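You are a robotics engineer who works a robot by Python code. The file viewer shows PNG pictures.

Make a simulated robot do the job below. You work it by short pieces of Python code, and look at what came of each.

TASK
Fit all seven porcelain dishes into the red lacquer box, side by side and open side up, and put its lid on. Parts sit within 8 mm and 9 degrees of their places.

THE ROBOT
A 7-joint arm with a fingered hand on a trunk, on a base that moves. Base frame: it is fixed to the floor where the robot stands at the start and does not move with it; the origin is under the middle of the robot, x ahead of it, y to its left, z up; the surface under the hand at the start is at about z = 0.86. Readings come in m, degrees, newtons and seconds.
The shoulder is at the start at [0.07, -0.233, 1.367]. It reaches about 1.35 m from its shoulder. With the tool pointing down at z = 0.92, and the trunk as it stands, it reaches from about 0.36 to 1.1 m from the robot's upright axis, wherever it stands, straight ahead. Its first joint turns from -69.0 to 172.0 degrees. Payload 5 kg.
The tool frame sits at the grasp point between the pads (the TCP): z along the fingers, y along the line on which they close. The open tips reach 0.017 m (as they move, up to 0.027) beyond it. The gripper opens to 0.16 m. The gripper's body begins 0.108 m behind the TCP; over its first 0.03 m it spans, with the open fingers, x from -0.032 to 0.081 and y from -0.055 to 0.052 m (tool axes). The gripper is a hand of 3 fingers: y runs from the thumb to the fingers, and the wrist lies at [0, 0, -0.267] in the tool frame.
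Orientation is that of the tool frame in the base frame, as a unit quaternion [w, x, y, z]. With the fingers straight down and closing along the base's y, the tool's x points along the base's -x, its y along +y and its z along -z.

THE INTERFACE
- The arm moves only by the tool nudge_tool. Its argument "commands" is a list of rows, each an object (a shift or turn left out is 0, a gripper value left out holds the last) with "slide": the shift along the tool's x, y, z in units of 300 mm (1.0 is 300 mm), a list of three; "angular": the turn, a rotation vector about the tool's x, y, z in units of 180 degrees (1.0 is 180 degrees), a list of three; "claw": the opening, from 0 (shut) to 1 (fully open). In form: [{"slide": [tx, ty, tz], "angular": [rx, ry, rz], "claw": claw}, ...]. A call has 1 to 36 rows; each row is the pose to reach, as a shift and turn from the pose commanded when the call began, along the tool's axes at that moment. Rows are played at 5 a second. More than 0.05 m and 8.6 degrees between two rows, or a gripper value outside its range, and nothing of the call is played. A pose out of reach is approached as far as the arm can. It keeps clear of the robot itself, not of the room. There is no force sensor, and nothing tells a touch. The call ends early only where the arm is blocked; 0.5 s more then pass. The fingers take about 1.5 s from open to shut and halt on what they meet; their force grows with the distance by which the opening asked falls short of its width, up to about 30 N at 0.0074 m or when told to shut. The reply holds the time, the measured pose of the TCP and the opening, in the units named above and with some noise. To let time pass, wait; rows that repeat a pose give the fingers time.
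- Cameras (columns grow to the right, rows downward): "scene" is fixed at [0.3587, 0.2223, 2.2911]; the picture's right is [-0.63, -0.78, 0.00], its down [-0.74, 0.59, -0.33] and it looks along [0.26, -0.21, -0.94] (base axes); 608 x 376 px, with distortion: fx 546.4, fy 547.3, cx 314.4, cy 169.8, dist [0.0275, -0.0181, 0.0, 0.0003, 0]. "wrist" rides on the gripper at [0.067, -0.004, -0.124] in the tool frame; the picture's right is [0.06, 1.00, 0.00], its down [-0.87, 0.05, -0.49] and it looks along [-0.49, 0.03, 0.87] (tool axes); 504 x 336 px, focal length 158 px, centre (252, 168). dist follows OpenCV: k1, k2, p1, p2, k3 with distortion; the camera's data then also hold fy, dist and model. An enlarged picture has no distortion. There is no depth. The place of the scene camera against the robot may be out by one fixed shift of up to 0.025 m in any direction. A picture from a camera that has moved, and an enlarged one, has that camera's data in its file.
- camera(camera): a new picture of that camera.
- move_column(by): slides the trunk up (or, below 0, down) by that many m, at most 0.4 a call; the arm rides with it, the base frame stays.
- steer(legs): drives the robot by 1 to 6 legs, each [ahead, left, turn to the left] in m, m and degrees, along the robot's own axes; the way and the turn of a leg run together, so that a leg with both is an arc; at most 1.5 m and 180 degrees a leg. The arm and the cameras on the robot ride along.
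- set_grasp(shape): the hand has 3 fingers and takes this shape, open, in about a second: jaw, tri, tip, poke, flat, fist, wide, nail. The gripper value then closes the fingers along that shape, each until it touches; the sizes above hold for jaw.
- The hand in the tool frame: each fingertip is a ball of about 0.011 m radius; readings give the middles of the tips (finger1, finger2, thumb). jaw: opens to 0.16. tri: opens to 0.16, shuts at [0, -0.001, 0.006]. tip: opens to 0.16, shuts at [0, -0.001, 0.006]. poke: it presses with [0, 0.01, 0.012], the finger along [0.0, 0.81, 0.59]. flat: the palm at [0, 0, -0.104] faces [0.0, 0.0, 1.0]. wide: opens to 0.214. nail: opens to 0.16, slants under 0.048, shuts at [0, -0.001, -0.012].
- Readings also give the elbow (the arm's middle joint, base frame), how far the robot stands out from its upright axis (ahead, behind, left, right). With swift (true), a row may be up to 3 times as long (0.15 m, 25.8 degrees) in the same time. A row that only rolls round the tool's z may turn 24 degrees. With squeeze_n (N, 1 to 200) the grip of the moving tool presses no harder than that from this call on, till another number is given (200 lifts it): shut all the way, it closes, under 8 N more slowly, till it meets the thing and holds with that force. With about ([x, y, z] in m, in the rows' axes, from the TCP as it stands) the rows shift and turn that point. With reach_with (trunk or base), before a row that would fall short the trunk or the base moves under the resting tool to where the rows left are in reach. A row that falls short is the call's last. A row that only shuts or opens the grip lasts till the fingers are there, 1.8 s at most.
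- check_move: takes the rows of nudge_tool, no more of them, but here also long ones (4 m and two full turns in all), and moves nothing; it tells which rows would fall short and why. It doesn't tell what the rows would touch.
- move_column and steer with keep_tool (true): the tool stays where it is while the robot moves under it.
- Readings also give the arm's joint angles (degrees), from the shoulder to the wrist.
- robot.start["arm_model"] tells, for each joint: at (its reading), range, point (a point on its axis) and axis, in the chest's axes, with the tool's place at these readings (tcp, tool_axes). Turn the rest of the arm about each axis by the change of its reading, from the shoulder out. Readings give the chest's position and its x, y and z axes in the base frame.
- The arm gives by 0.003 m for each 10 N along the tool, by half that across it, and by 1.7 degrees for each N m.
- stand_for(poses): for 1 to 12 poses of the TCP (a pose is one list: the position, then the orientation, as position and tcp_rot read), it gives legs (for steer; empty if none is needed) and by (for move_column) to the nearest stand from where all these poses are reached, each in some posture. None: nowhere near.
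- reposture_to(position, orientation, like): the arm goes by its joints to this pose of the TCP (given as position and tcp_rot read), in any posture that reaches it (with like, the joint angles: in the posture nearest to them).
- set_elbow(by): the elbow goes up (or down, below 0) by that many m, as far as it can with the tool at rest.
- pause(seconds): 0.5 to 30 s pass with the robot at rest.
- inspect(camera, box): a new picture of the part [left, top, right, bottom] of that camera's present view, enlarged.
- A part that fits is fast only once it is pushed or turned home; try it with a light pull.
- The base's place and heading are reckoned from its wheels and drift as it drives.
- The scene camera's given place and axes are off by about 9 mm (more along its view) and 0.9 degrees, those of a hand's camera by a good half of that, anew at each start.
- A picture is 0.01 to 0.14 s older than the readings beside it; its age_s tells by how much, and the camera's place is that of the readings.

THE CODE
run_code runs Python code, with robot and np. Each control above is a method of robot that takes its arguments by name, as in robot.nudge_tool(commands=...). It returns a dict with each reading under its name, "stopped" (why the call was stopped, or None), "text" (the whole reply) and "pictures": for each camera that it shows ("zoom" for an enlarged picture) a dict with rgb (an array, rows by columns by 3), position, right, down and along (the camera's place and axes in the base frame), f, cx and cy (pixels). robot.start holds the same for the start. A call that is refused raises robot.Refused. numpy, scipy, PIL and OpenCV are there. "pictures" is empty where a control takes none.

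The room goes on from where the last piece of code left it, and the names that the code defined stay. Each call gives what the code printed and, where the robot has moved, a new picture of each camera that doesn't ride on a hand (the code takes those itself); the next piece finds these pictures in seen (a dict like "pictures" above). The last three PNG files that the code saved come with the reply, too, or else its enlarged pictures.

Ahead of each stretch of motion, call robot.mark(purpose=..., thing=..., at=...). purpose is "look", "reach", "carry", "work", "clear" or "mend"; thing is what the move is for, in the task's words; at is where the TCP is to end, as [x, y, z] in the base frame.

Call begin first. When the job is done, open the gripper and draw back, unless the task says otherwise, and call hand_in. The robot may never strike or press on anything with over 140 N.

Request:
begin()

```text
The code runs in /workdir/runs/start0.
time: 0.0
position: [0.5617, 0.1704, 1.1308]
tcp_rot: [-0.001, -0.001, 1.0, 0.001]
gripper_width: 0.1601
shape: jaw
fingertips: [[0.0146, 0.0899, 0.0073], [-0.0149, 0.0907, 0.0063], [-0.0002, -0.0916, 0.0041]]
joint angles: [107.3, 5.8, -92.6, 112.4, -82.7, 15.4, 107.2]
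elbow: [0.611, -0.2491, 1.5344]
trunk travel left (down, up): [-0.757, 0.183]
robot x, y, heading: [-0.0008, 0.0007, 0.0]
stands out: [0.702, 0.28, 0.28, 0.332]
chest position: [0.0067, -0.001, 1.3667]
chest axes: [[1.0, 0.0, -0.0046], [0.0, 1.0, 0.0014], [0.0046, -0.0014, 1.0]]
at 0 s; pictures: scene
```

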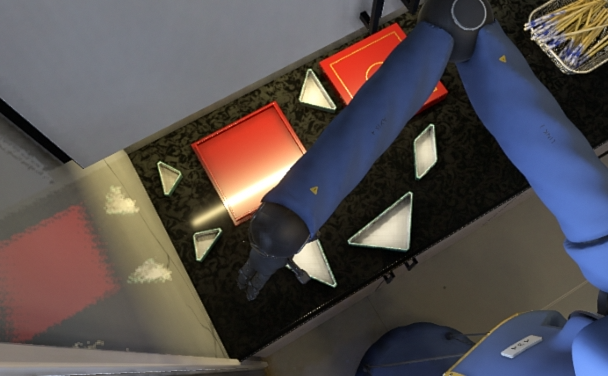

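```python
from PIL import Image
import json
print(robot.start.keys())
for k,v in robot.start.items():
    if k not in('pictures',): print(k, v)
for k,v in robot.start['pictures'].items():
    print(k,{a:b for a,b in v.items() if a!='rgb'})
w=robot.camera(camera='wrist')
print(w.keys())
pw=w['pictures']['wrist']
print({a:b for a,b in pw.items() if a!='rgb'})
Image.fromarray(pw['rgb']).resize((1512,1008),Image.LANCZOS).save('w0.png')
z=robot.inspect(camera='scene',box=[130,10,470,320])
pz=z['pictures']['zoom']
print({a:b for a,b in pz.items() if a!='rgb'},pz['rgb'].shape)
Image.fromarray(pz['rgb']).save('z0.png')
```

```text
dict_keys(['stopped', 'text', 'time', 'position', 'tcp_rot', 'gripper_width', 'shape', 'fingertips', 'joint angles', 'elbow', 'trunk travel left (down, up)', 'robot x, y, heading', 'stands out', 'chest position', 'chest axes', 'pictures', 'arm_model'])
stopped None
text time: 0.0
position: [0.5617, 0.1704, 1.1308]
tcp_rot: [-0.001, -0.001, 1.0, 0.001]
gripper_width: 0.1601
shape: jaw
fingertips: [[0.0146, 0.0899, 0.0073], [-0.0149, 0.0907, 0.0063], [-0.0002, -0.0916, 0.0041]]
joint angles: [107.3, 5.8, -92.6, 112.4, -82.7, 15.4, 107.2]
elbow: [0.611, -0.2491, 1.5344]
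trunk travel left (down, up): [-0.757, 0.183]
robot x, y, heading: [-0.0008, 0.0007, 0.0]
stands out: [0.702, 0.28, 0.28, 0.332]
chest position: [0.0067, -0.001, 1.3667]
chest axes: [[1.0, 0.0, -0.0046], [0.0, 1.0, 0.0014], [0.0046, -0.0014, 1.0]]
time 0.0
position [0.5617, 0.1704, 1.1308]
tcp_rot [-0.001, -0.001, 1.0, 0.001]
gripper_width 0.1601
shape jaw
fingertips [[0.0146, 0.0899, 0.0073], [-0.0149, 0.0907, 0.0063], [-0.0002, -0.0916, 0.0041]]
joint angles [107.3, 5.8, -92.6, 112.4, -82.7, 15.4, 107.2]
elbow [0.611, -0.2491, 1.5344]
trunk travel left (down, up) [-0.757, 0.183]
robot x, y, heading [-0.0008, 0.0007, 0.0]
stands out [0.702, 0.28, 0.28, 0.332]
chest position [0.0067, -0.001, 1.3667]
chest axes [[1.0, 0.0, -0.0046], [0.0, 1.0, 0.0014], [0.0046, -0.0014, 1.0]]
arm_model {'at': [107.25, 5.8, -92.56, 112.43, -82.66, 15.35, 107.22], 'range': [[-66.0, 170.0], [-23.0, 147.0], [-147.0, 147.0], [2.0, 144.0], [-84.0, 84.0], [-115.0, 115.0], [-172.0, 172.0]], 'point': [[0.0638, -0.1434, 0.001], [0.0638, -0.2313, 0.0012], [0.2236, -0.2483, 0.0516], [0.6007, -0.2504, 0.1689], [0.5249, 0.1664, 0.1253], [0.5494, 0.1736, 0.0346], [0.5498, 0.1735, -0.0204]], 'axis': [[0.0, -1.0, 0.0014], [0.3009, -0.0013, -0.9536], [0.9488, -0.1006, 0.2995], [-0.2963, 0.0458, 0.954], [0.9189, 0.2861, 0.2717], [-0.2962, 0.9551, -0.0039], [0.008, -0.0016, -1.0]], 'slides': [False, False, False, False, False, False, False], 'tcp': [0.5515, 0.1732, -0.2321], 'tool_axes': [[-1.0, -0.0003, -0.008], [-0.0003, 1.0, -0.0016], [0.008, -0.0016, -1.0]]}
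scene {'position': array([0.3587, 0.2223, 2.2911]), 'right': array([-0.6256, -0.7801,  0.    ]), 'down': array([-0.7365,  0.5907, -0.3296]), 'along': array([ 0.2571, -0.2062, -0.9441]), 'f': 546.4, 'cx': 314.4, 'cy': 169.8, 'fy': 547.3, 'dist': array([ 0.0275, -0.0181,  0.    ,  0.0003,  0.    ]), 'model': 'radial', 'age_s': 0.014}
wrist {'position': array([0.4957, 0.1658, 1.2553]), 'right': array([-0.0626,  0.998 , -0.001 ]), 'down': array([0.87  , 0.0551, 0.4901]), 'along': array([ 0.4892,  0.0298, -0.8717]), 'f': 157.7, 'cx': 252.0, 'cy': 168.0, 'age_s': 0.045}
dict_keys(['stopped', 'text', 'taken', 'pictures'])
{'position': array([0.4957, 0.1658, 1.2553]), 'right': array([-0.0626,  0.998 , -0.001 ]), 'down': array([0.87  , 0.0551, 0.4901]), 'along': array([ 0.4892,  0.0298, -0.8717]), 'f': 157.7, 'cx': 252.0, 'cy': 168.0, 'age_s': 0.045}
{'position': array([0.3587, 0.2223, 2.2911]), 'right': array([-0.6256, -0.7801,  0.    ]), 'down': array([-0.7365,  0.5907, -0.3296]), 'along': array([ 0.2571, -0.2062, -0.9441]), 'f': 668.1, 'cx': 321.5, 'cy': 194.5, 'age_s': 0.014} (378, 608, 3)
at 0 s; pictures: w0.png, z0.png
```

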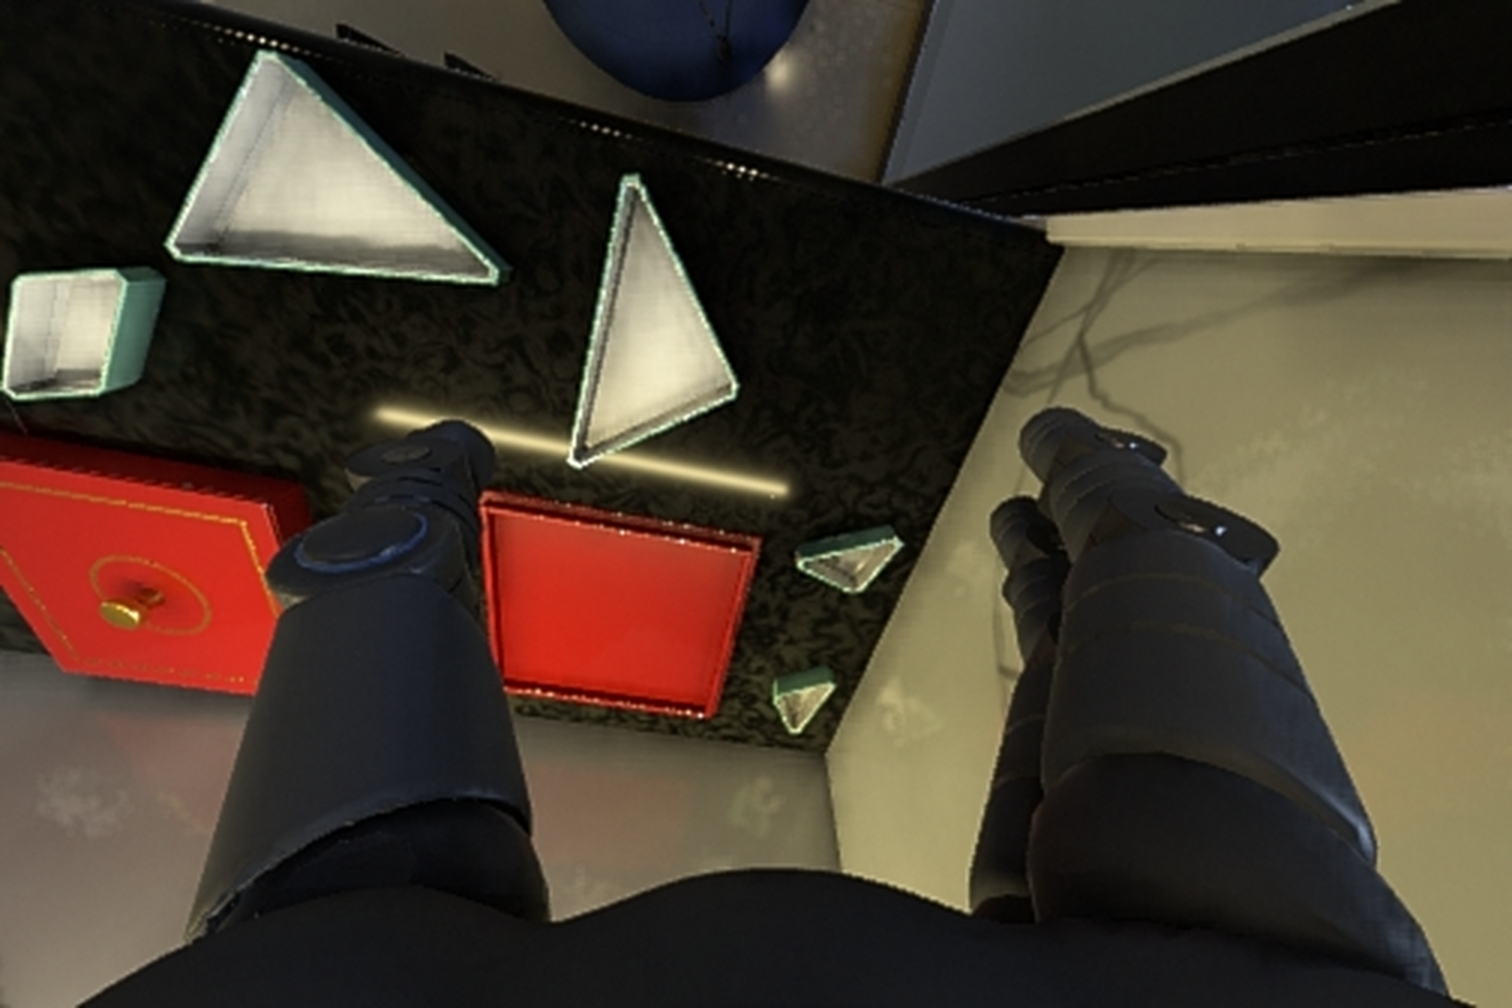

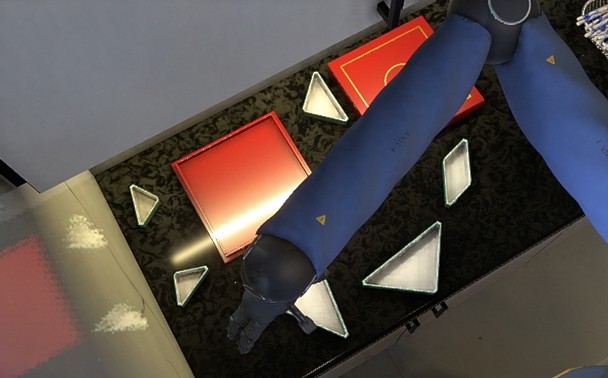

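```python
import cv2
from scipy.spatial.transform import Rotation as Rot
def ray(p,u,v):
    x=(u-p['cx'])/p['f']; y=(v-p['cy'])/p.get('fy',p['f'])
    if 'dist' in p:
        q=cv2.undistortPoints(np.array([[[x,y]]],float),np.eye(3),np.array(p['dist'],float))[0,0]; x,y=q
    d=np.array(p['right'])*x+np.array(p['down'])*y+np.array(p['along'])
    return d/np.linalg.norm(d)
def onz(p,u,v,z):
    d=ray(p,u,v); o=np.array(p['position']); return o+d*(z-o[2])/d[2]
def proj(p,P):
    P=np.asarray(P,float)-np.array(p['position'])
    Z=P@np.array(p['along']); x=P@np.array(p['right'])/Z; y=P@np.array(p['down'])/Z
    if 'dist' in p:
        k1,k2,p1,p2,k3=p['dist']; r2=x*x+y*y; s=1+k1*r2+k2*r2*r2+k3*r2**3
        x,y=x*s+2*p1*x*y+p2*(r2+2*x*x), y*s+p1*(r2+2*y*y)+2*p2*x*y
    return np.stack([p['cx']+p['f']*x,p['cy']+p.get('fy',p['f'])*y],-1),Z
def zoom(cam,box):
    return robot.inspect(camera=cam,box=[int(b) for b in box])['pictures']['zoom']
def ortho(ps,z,x0,x1,y0,y1,res=0.0007):
    # image: up=+x, left=+y
    xs=np.arange(x1,x0,-res); ys=np.arange(y1,y0,-res)
    X,Y=np.meshgrid(xs,ys,indexing='ij'); P=np.stack([X,Y,np.full_like(X,z)],-1)
    out=np.zeros(X.shape+(3,),np.uint8); best=np.full(X.shape,-1.)
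    for p in ps:
        uv,Z=proj(p,P); h,w=p['rgb'].shape[:2]
        m=np.minimum(np.minimum(uv[...,0],w-1-uv[...,0]),np.minimum(uv[...,1],h-1-uv[...,1]))
        ok=(m>0)&(Z>0)&(m>best)
        im=cv2.remap(p['rgb'],uv[...,0].astype(np.float32),uv[...,1].astype(np.float32),cv2.INTER_CUBIC)
        out[ok]=im[ok]; best[ok]=m[ok]
    return out
def grid(im,x1,y1,res,step=0.05):
    im=im.copy(); h,w=im.shape[:2]
    for x in np.arange(np.floor(x1/step)*step,x1-h*res,-step):
        r=int(round((x1-x)/res)); cv2.line(im,(0,r),(12,r),(255,255,0),1); cv2.putText(im,'%.2f'%x,(14,r+4),0,0.4,(255,255,0),1)
        for y in np.arange(np.floor(y1/step)*step,y1-w*res,-step):
            c=int(round((y1-y)/res)); cv2.drawMarker(im,(c,r),(0,255,255),cv2.MARKER_CROSS,5,1)
    for y in np.arange(np.floor(y1/step)*step,y1-w*res,-step):
        c=int(round((y1-y)/res)); cv2.putText(im,'%.2f'%y,(c-16,12),0,0.4,(255,255,0),1)
    return im
def scene_tiles():
    ps=[]
    for u in range(130,480,85):
        for v in range(10,320,52):
            ps.append(zoom('scene',[u,v,u+101,min(v+63,376)]))
    return ps
S0=scene_tiles()
print(len(S0),S0[0]['rgb'].shape,S0[0]['f'])
im=ortho(S0,0.89,0.35,1.1,-0.55,0.5,0.0007)
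Image.fromarray(grid(im,1.1,0.5,0.0007)).save('o0.png')
im=ortho([pw],0.89,0.35,1.1,-0.55,0.5,0.0007)
Image.fromarray(grid(im,1.1,0.5,0.0007)).save('o1.png')
```

```text
30 (378, 608, 3) 3283.4
at 0 s; pictures: o0.png, o1.png
```

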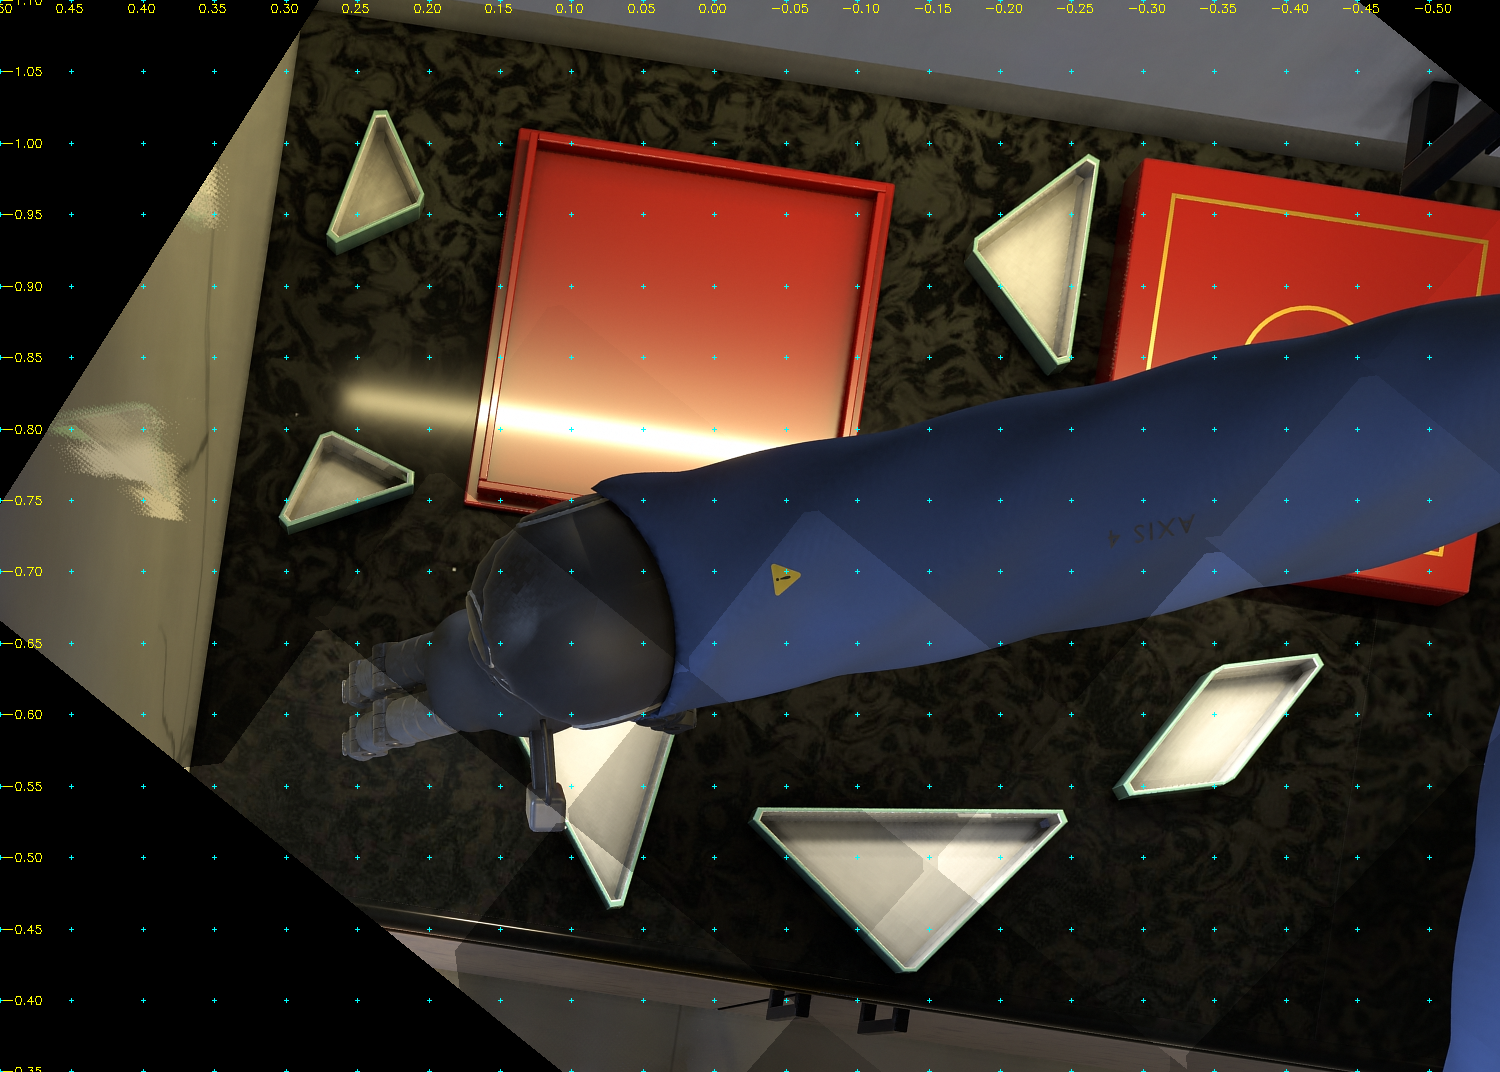

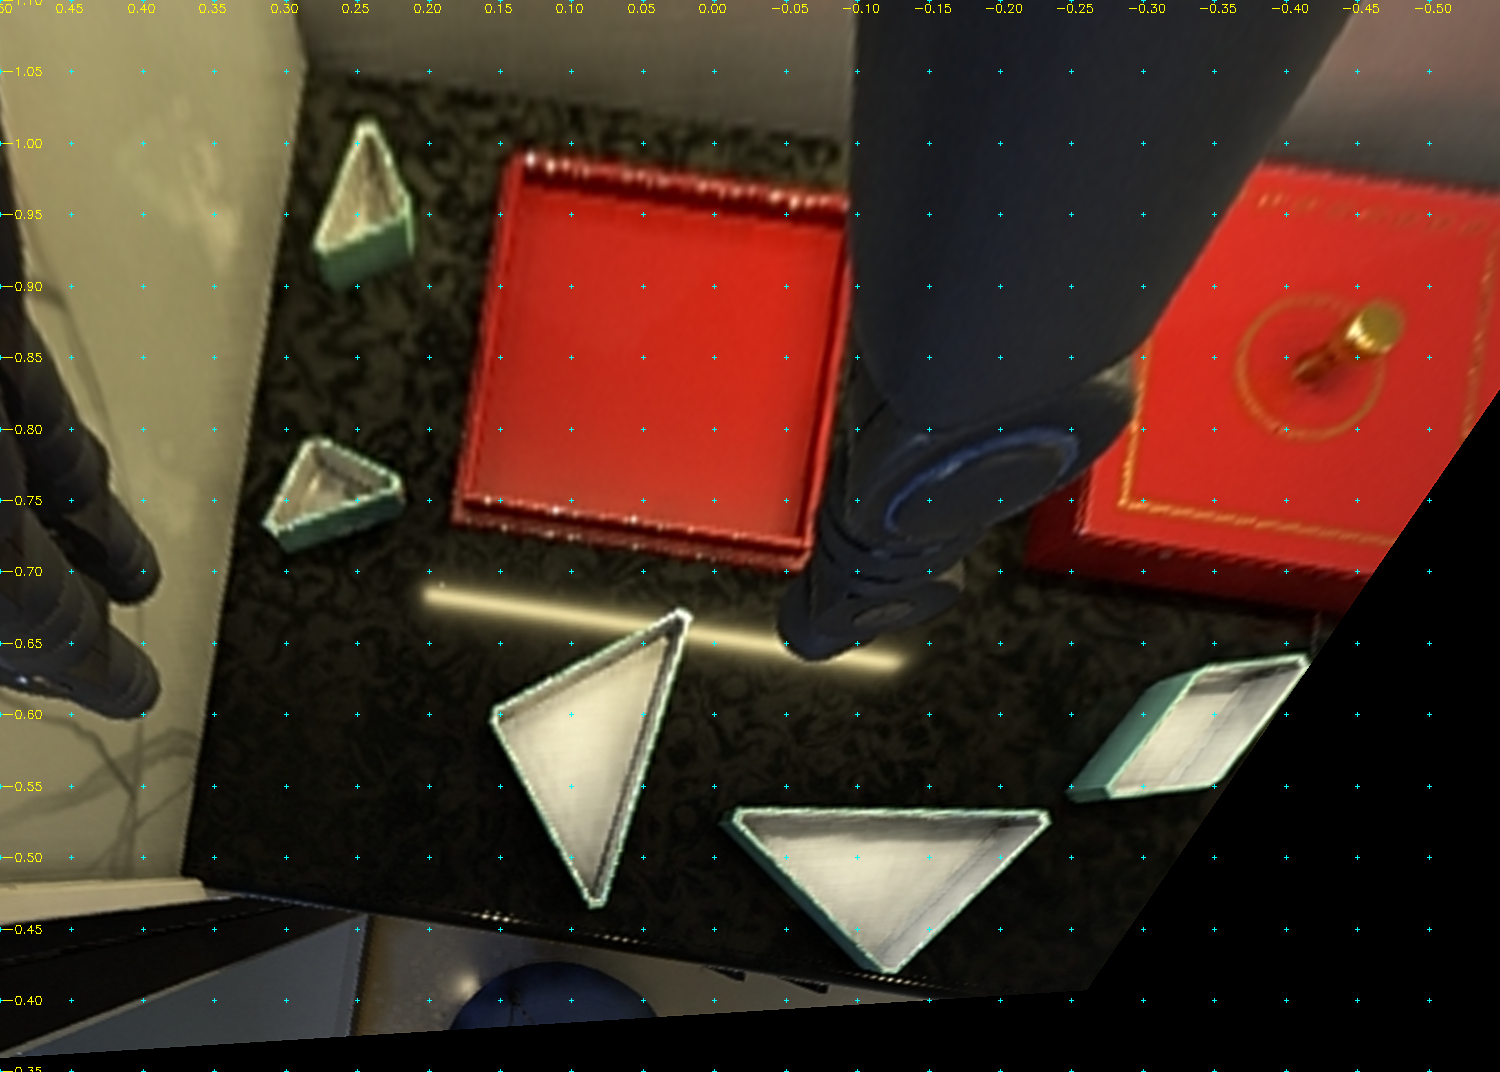

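```python
z=zoom('scene',[380,0,608,250]); Image.fromarray(z['rgb']).resize((1216,756),Image.LANCZOS).save('a.png')
z=zoom('wrist',[40,120,200,250]); Image.fromarray(z['rgb']).resize((z['rgb'].shape[1]*2,z['rgb'].shape[0]*2),Image.LANCZOS).save('b.png')
z=zoom('wrist',[160,40,270,170]); Image.fromarray(z['rgb']).resize((z['rgb'].shape[1]*2,z['rgb'].shape[0]*2),Image.LANCZOS).save('c.png')
```

```text
at 0 s; pictures: a.png, b.png, c.png
```

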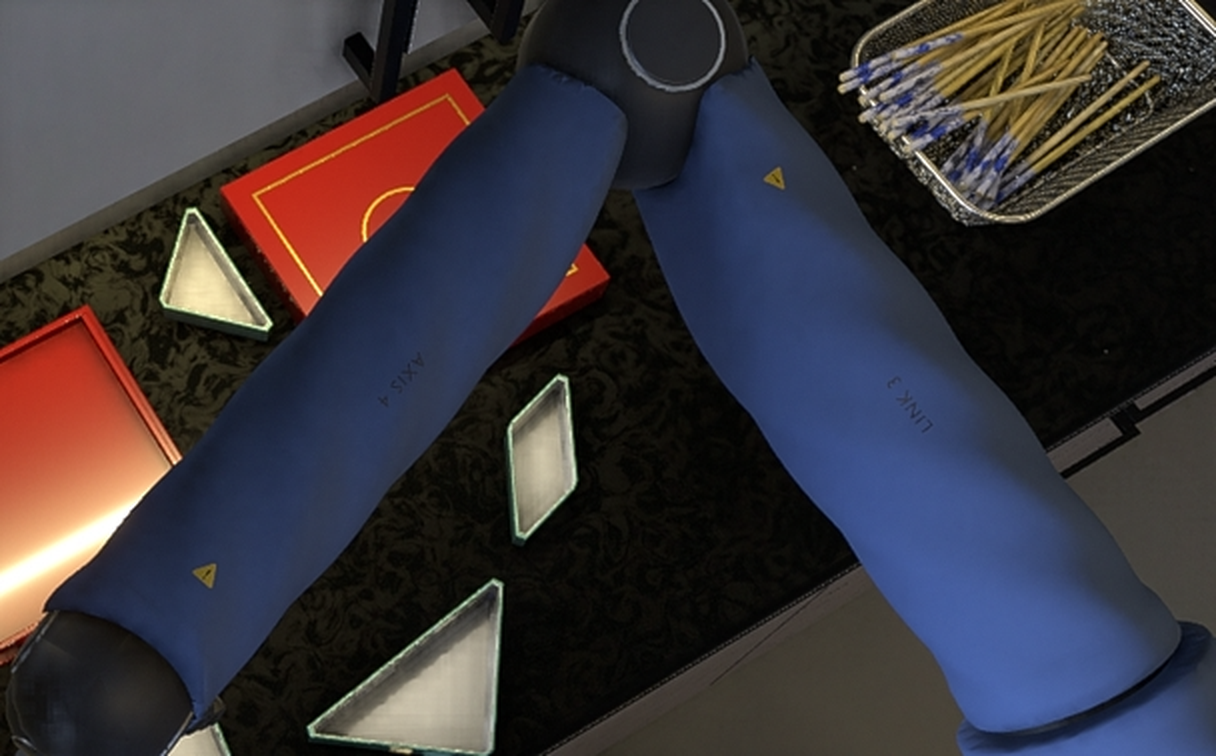

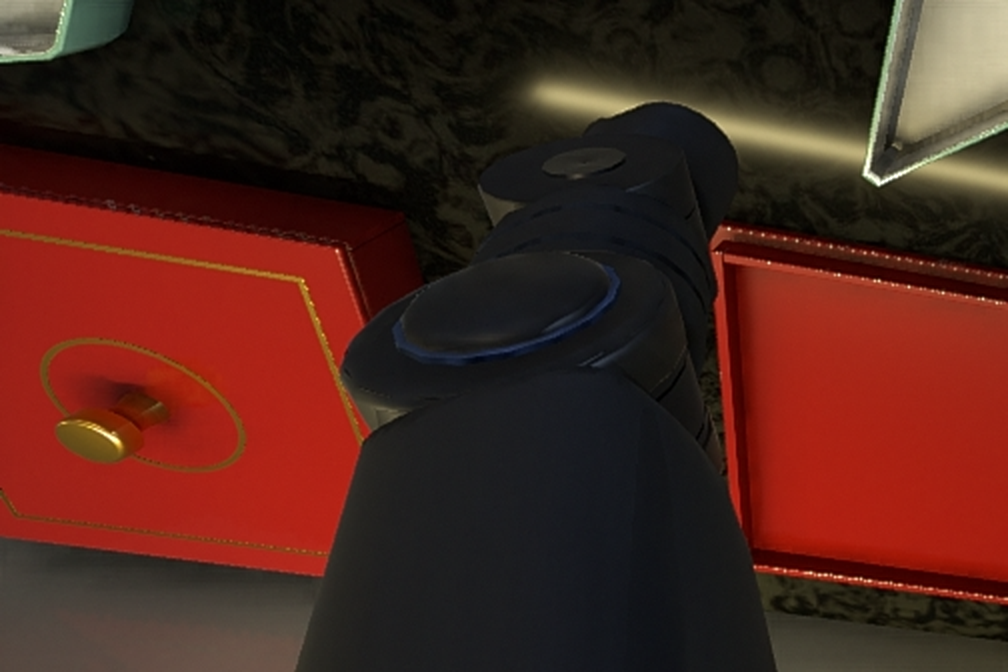

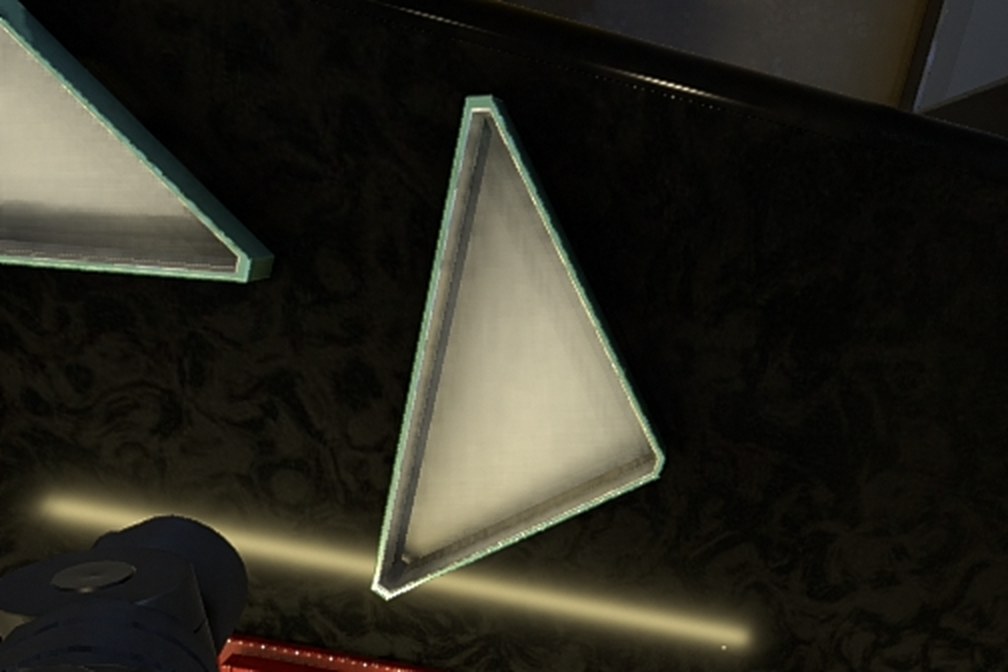

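```python
ps0=robot.start['pictures']['scene']
def zoom_at(cam,base,P,half):
    uv,_=proj(base,P); u,v=uv
    h,w=base['rgb'].shape[:2]
    hv=half*h/w
    u=np.clip(u,half,w-half); v=np.clip(v,hv,h-hv)
    return zoom(cam,[u-half,v-hv,u+half,v+hv])
objs={'S1':(0.97,0.235),'S2':(0.765,0.26),'M':(0.92,-0.23),'P':(0.59,-0.355),'L2':(0.49,-0.135),'B':(0.93,0.08)}
Z0={}
ims=[]
for k,(x,y) in objs.items():
    p=zoom_at('scene',ps0,[x,y,0.89],56 if k in('L2','B') else 50); Z0[k]=p
    o=ortho([p],0.893,x-0.075,x+0.075,y-0.12,y+0.12,0.0003)
    ims.append(o[:500,:800])
Image.fromarray(np.vstack([np.hstack(ims[0:2]),np.hstack(ims[2:4]),np.hstack(ims[4:6])])).save('a.png')
```

```text
at 0 s; pictures: a.png
```

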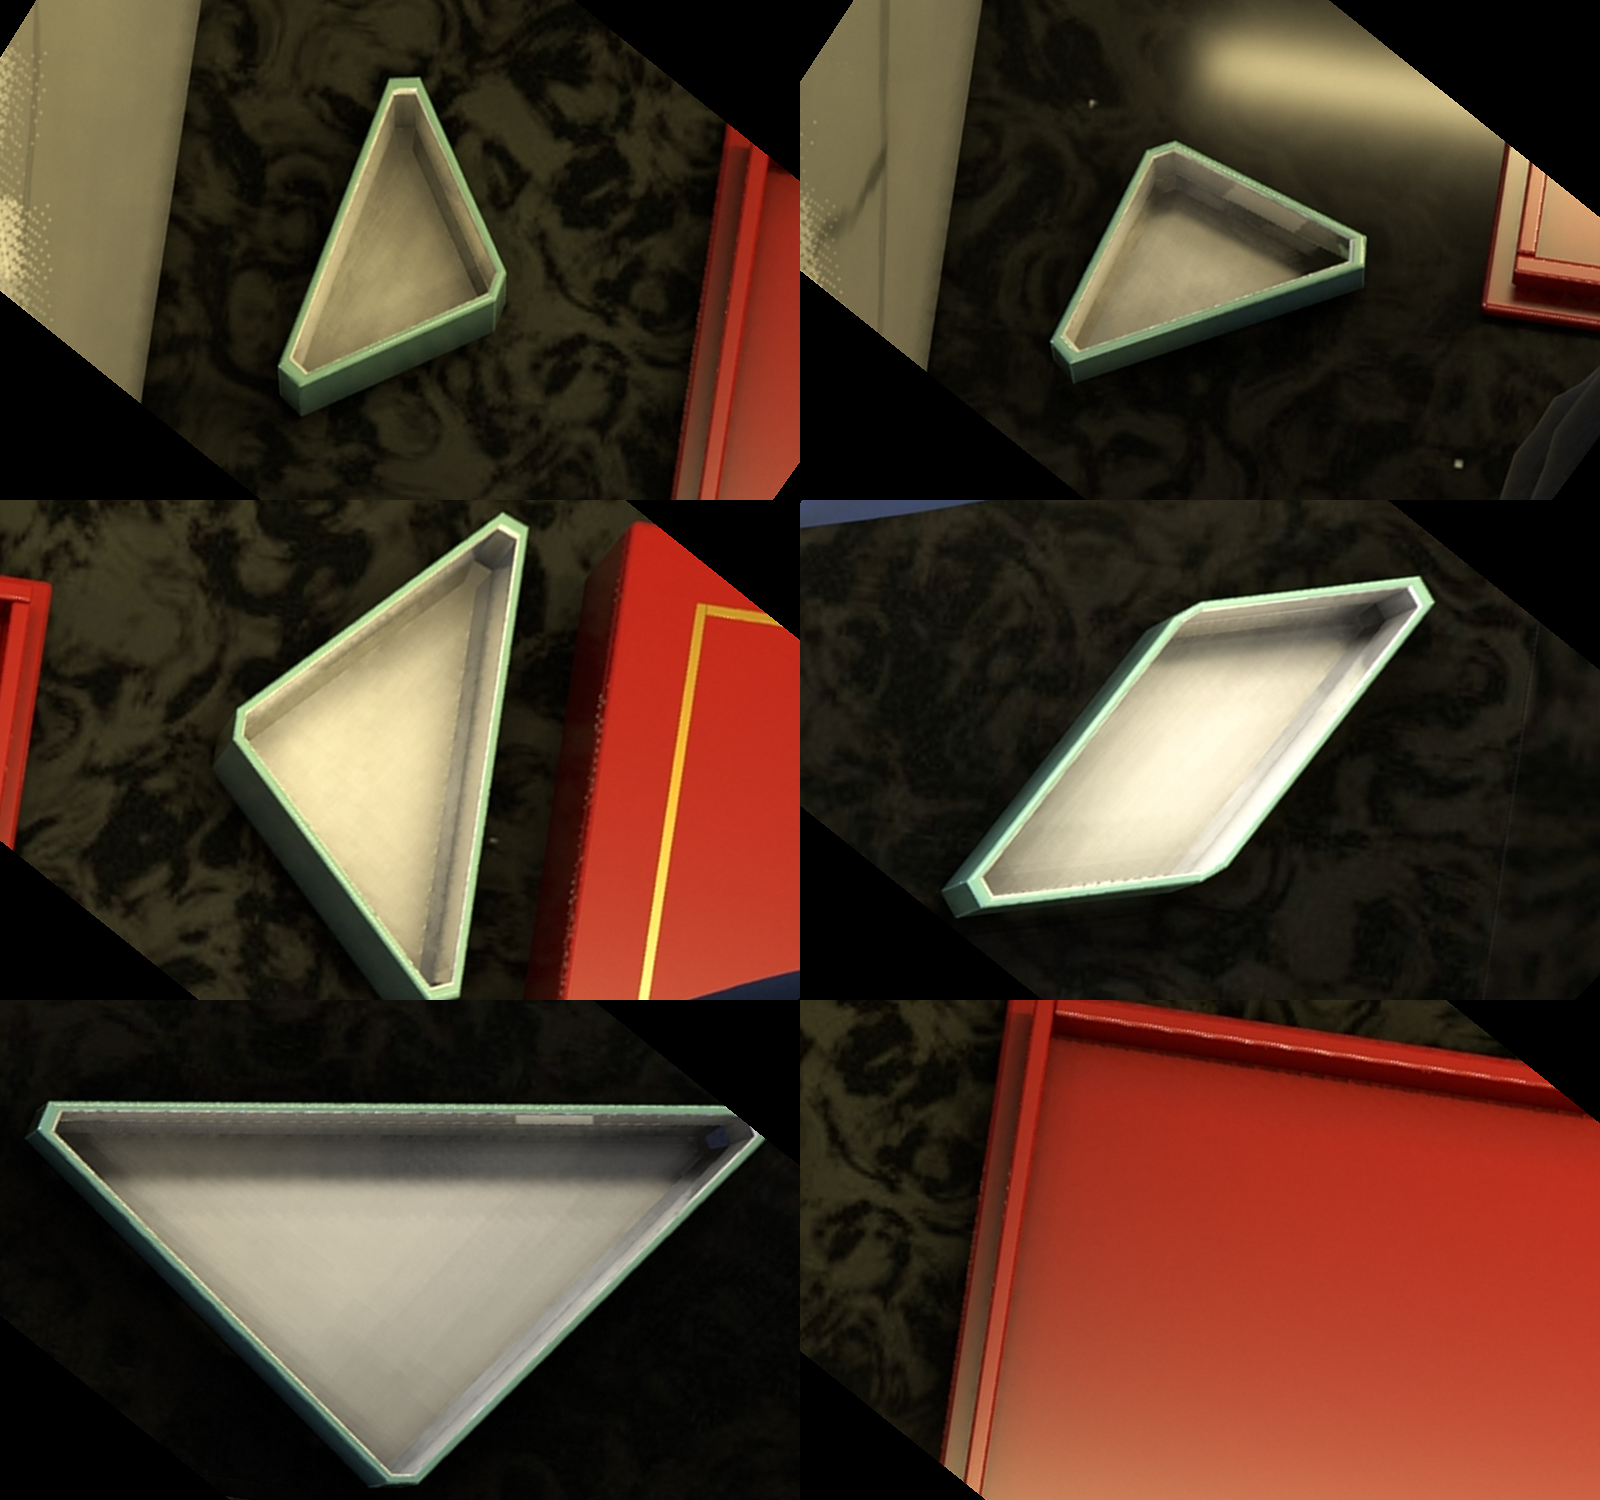

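```python
def up(a,s=2): return np.array(Image.fromarray(a).resize((int(a.shape[1]*s),int(a.shape[0]*s)),Image.LANCZOS))
def gam(a,g=0.6): return (255*(a/255.)**g).astype(np.uint8)
Wb=zoom('wrist',[200,165,284,250]); print(Wb['f'],Wb['rgb'].shape)
Image.fromarray(gam(up(Wb['rgb'],3),0.8)).save('a.png')
Wc=zoom('wrist',[220,160,304,216]); 
Image.fromarray(gam(up(Wc['rgb'],3),0.8)).save('b.png')
Zc=zoom_at('scene',ps0,[0.78,0.17,0.88],30);print(Zc['f'])
Image.fromarray(gam(up(Zc['rgb'],2.5),0.8)).save('c.png')
```

```text
623.5 (336, 504, 3)
5541.9
at 0 s; pictures: a.png, b.png, c.png
```

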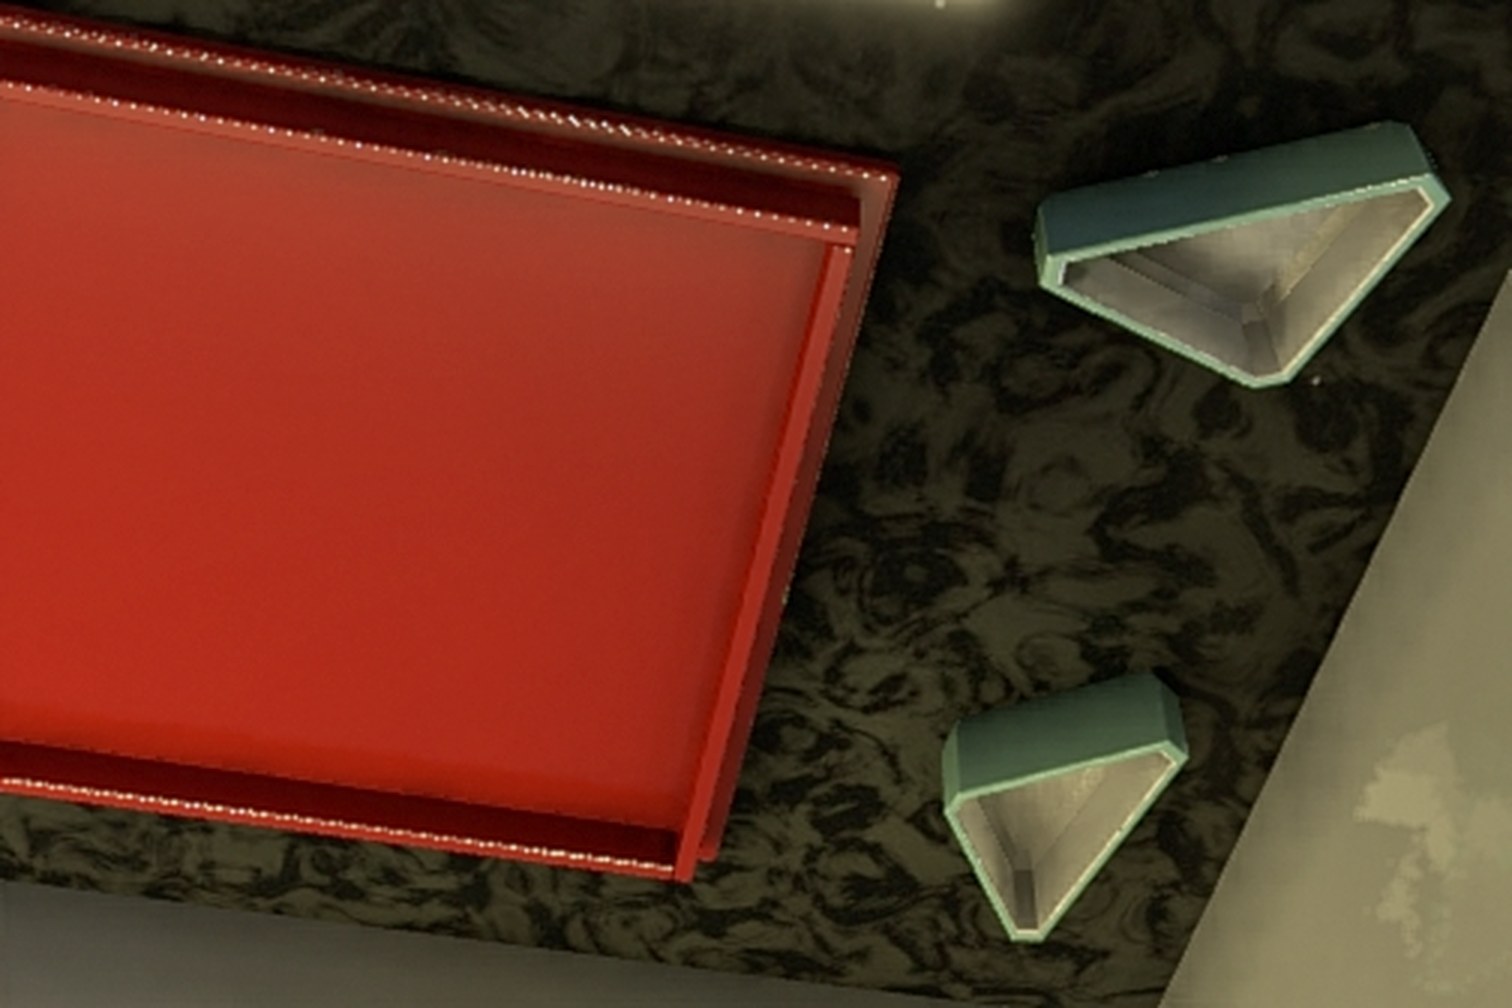

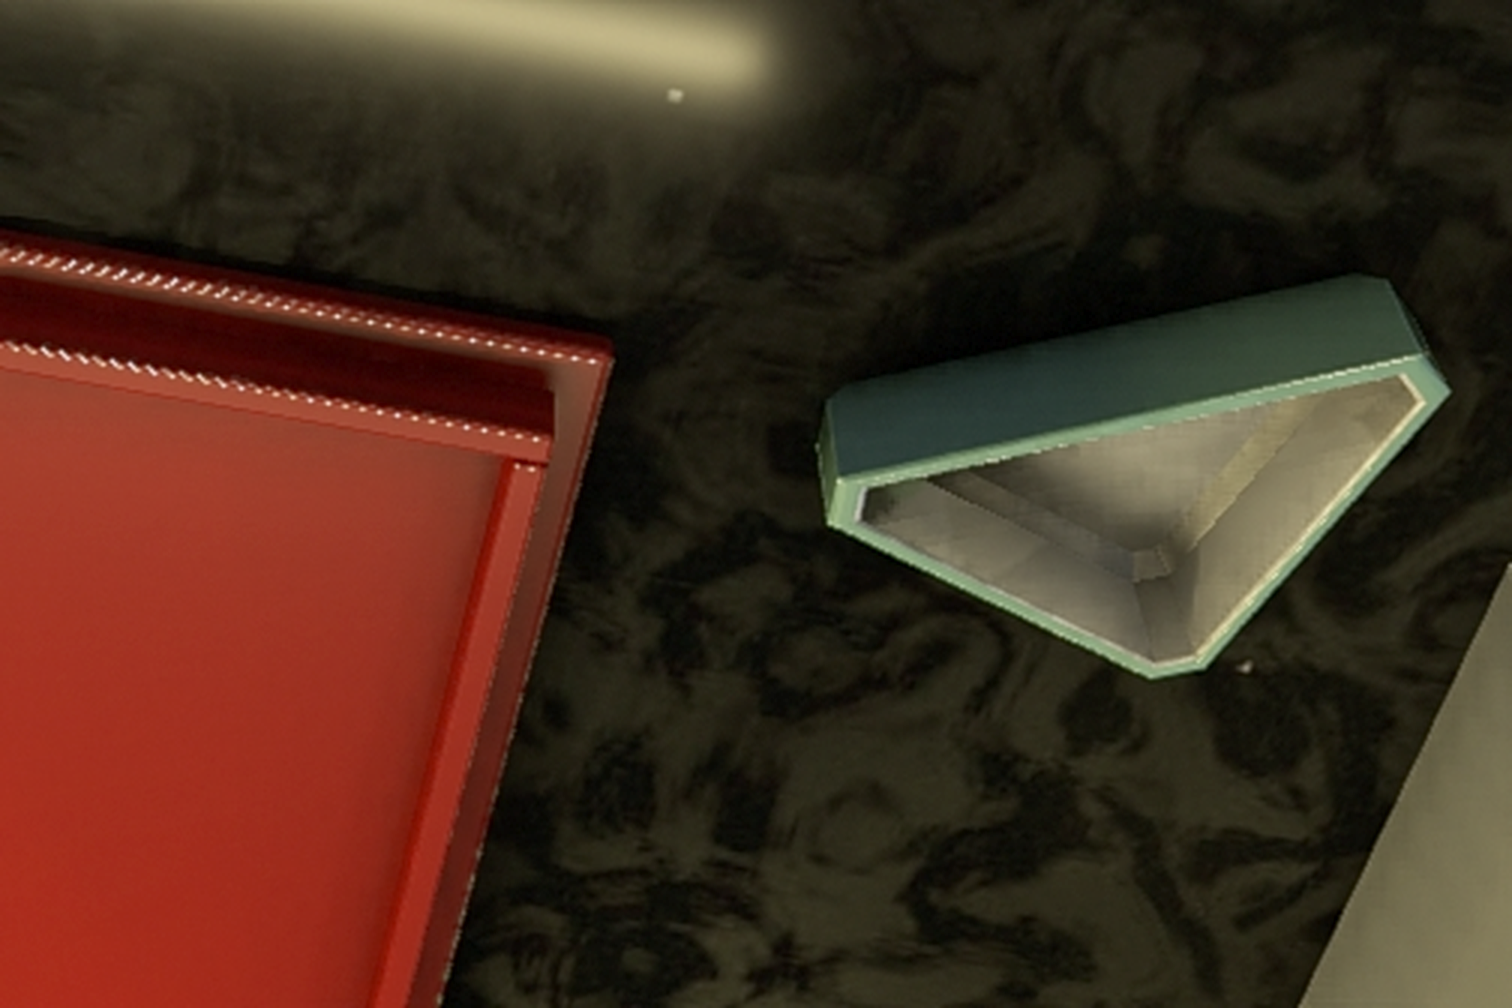

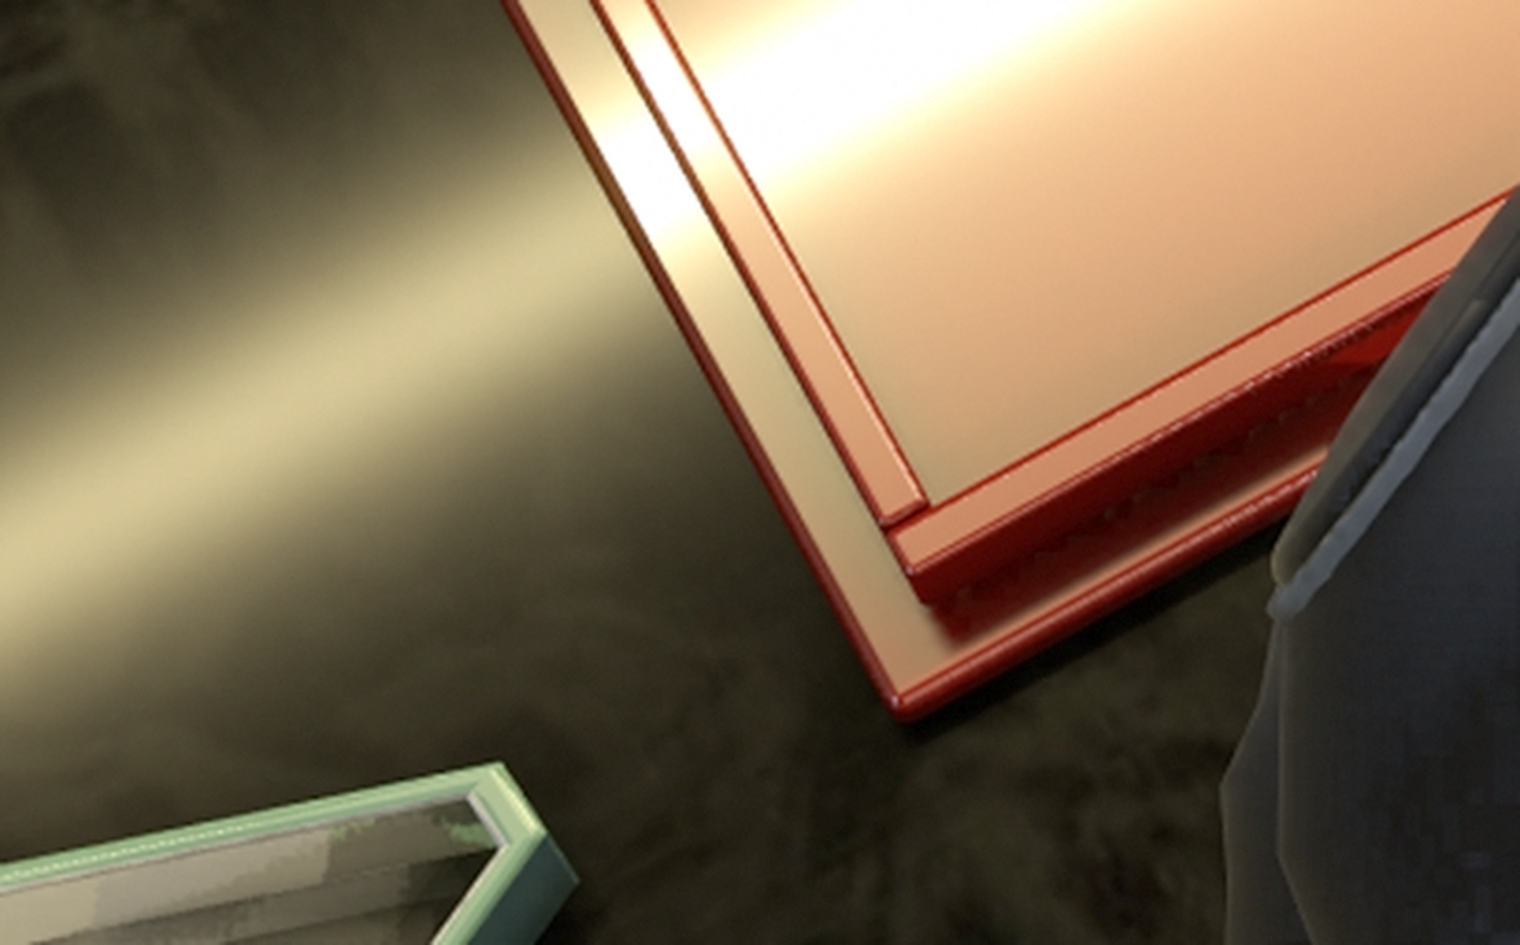

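```python
def px(u,v,s): return (u+.5)/s-.5,(v+.5)/s-.5
def height(p,top,bot,s,ztop):
    T=onz(p,*px(*top,s),ztop); d=ray(p,*px(*bot,s)); o=np.array(p['position'])
    t=((T-o)[:2]@d[:2])/(d[:2]@d[:2]); B=o+t*d
    return T,B,ztop-B[2]
print('dish',height(Wc,(838,480),(830,400),3,0.886))
print('dish',height(Wc,(1422,355),(1385,282),3,0.886))
print('dish S1',height(Wb,(1165,738),(1155,677),3,0.886))
print('wall',height(Wc,(552,440),(553,390),3,0.878))
print('wall far',height(Wb,(675,868),(678,828),3,0.878))
print('wall scene',height(Zc,(910,572),(928,603),2.5,0.878))
print('plate scene',height(Zc,(897,703),(905,722),2.5,0.866))
print('dish scene',height(Zc,(545,832),(580,880),2.5,0.886))
# wall thickness / ledge
for q in [(928,507),(882,527),(910,572)]: print(onz(Zc,*px(*q,2.5),0.878))
print(onz(Zc,*px(895,708,2.5),0.866))

AM=robot.start['arm_model']
q0=np.array(AM['at']); AP=np.array(AM['point']); AA=np.array(AM['axis']); AA/=np.linalg.norm(AA,axis=1)[:,None]
RNG=np.array(AM['range'])
def fk(q,chest=None,ax=None):
    R=np.eye(3); t=np.zeros(3); pts=[]; axs=[]
    for i in range(7):
        p=R@AP[i]+t; a=R@AA[i]; pts.append(p); axs.append(a)
        Ri=Rot.from_rotvec(a*np.radians(q[i]-q0[i])).as_matrix()
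        R=Ri@R; t=Ri@(t-p)+p
    P=R@np.array(AM['tcp'])+t; Rt=R@np.array(AM['tool_axes']).T
    c=np.array(robot.start['chest position']) if chest is None else np.array(chest)
    A=np.array(robot.start['chest axes']).T
    return c+A@P, A@Rt, c+np.array(pts)@A.T, np.array(axs)@A.T
print(fk(q0)[0:3])
```

```text
dish (array([0.76161552, 0.22389458, 0.886     ]), array([0.76152085, 0.22432457, 0.86360447]), np.float64(0.022395532623099457))
dish (array([0.73206954, 0.3120177 , 0.886     ]), array([0.73229367, 0.31165413, 0.86432889]), np.float64(0.02167110788298332))
dish S1 (array([0.92811187, 0.27577926, 0.886     ]), array([0.92811205, 0.27577855, 0.86380103]), np.float64(0.022198971964617953))
wall (array([0.76238813, 0.17809092, 0.878     ]), array([0.7623862 , 0.17813252, 0.86367769]), np.float64(0.01432230920365074))
wall far (array([1.00503146, 0.13539326, 0.878     ]), array([1.00500678, 0.13498538, 0.86366897]), np.float64(0.014331030013189916))
wall scene (array([0.76294553, 0.16481522, 0.878     ]), array([0.76293702, 0.16475539, 0.86436787]), np.float64(0.013632129300117257))
plate scene (array([0.7557839 , 0.17371995, 0.866     ]), array([0.75581759, 0.17399693, 0.85800654]), np.float64(0.007993463561799863))
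dish scene (array([0.7619329 , 0.21082619, 0.886     ]), array([0.76193116, 0.21076549, 0.8634103 ]), np.float64(0.022589695616505145))
[0.76742566 0.1592273  0.878     ]
[0.76869767 0.16425553 0.878     ]
[0.76294553 0.16481522 0.878     ]
[0.75547983 0.17420068 0.866     ]
(array([0.55713234, 0.17252494, 1.13230558]), array([[-1.00003680e+00, -3.07360000e-04,  3.40000000e-03],
       [-2.88800000e-04,  1.00000224e+00, -2.00000000e-04],
       [-3.40042000e-03, -1.98620000e-04, -1.00003904e+00]]), array([[ 0.0705046 , -0.1444014 ,  1.36720576],
       [ 0.07050552, -0.23230168,  1.3672827 ],
       [ 0.23053736, -0.24937224,  1.41692382],
       [ 0.60817694, -0.25163646,  1.53248622],
       [ 0.53217638,  0.16522458,  1.48981842],
       [ 0.55625916,  0.17255156,  1.3990158 ],
       [ 0.55640616,  0.17252856,  1.34401382]]))
at 0 s; pictures: none, as the robot has not moved
```

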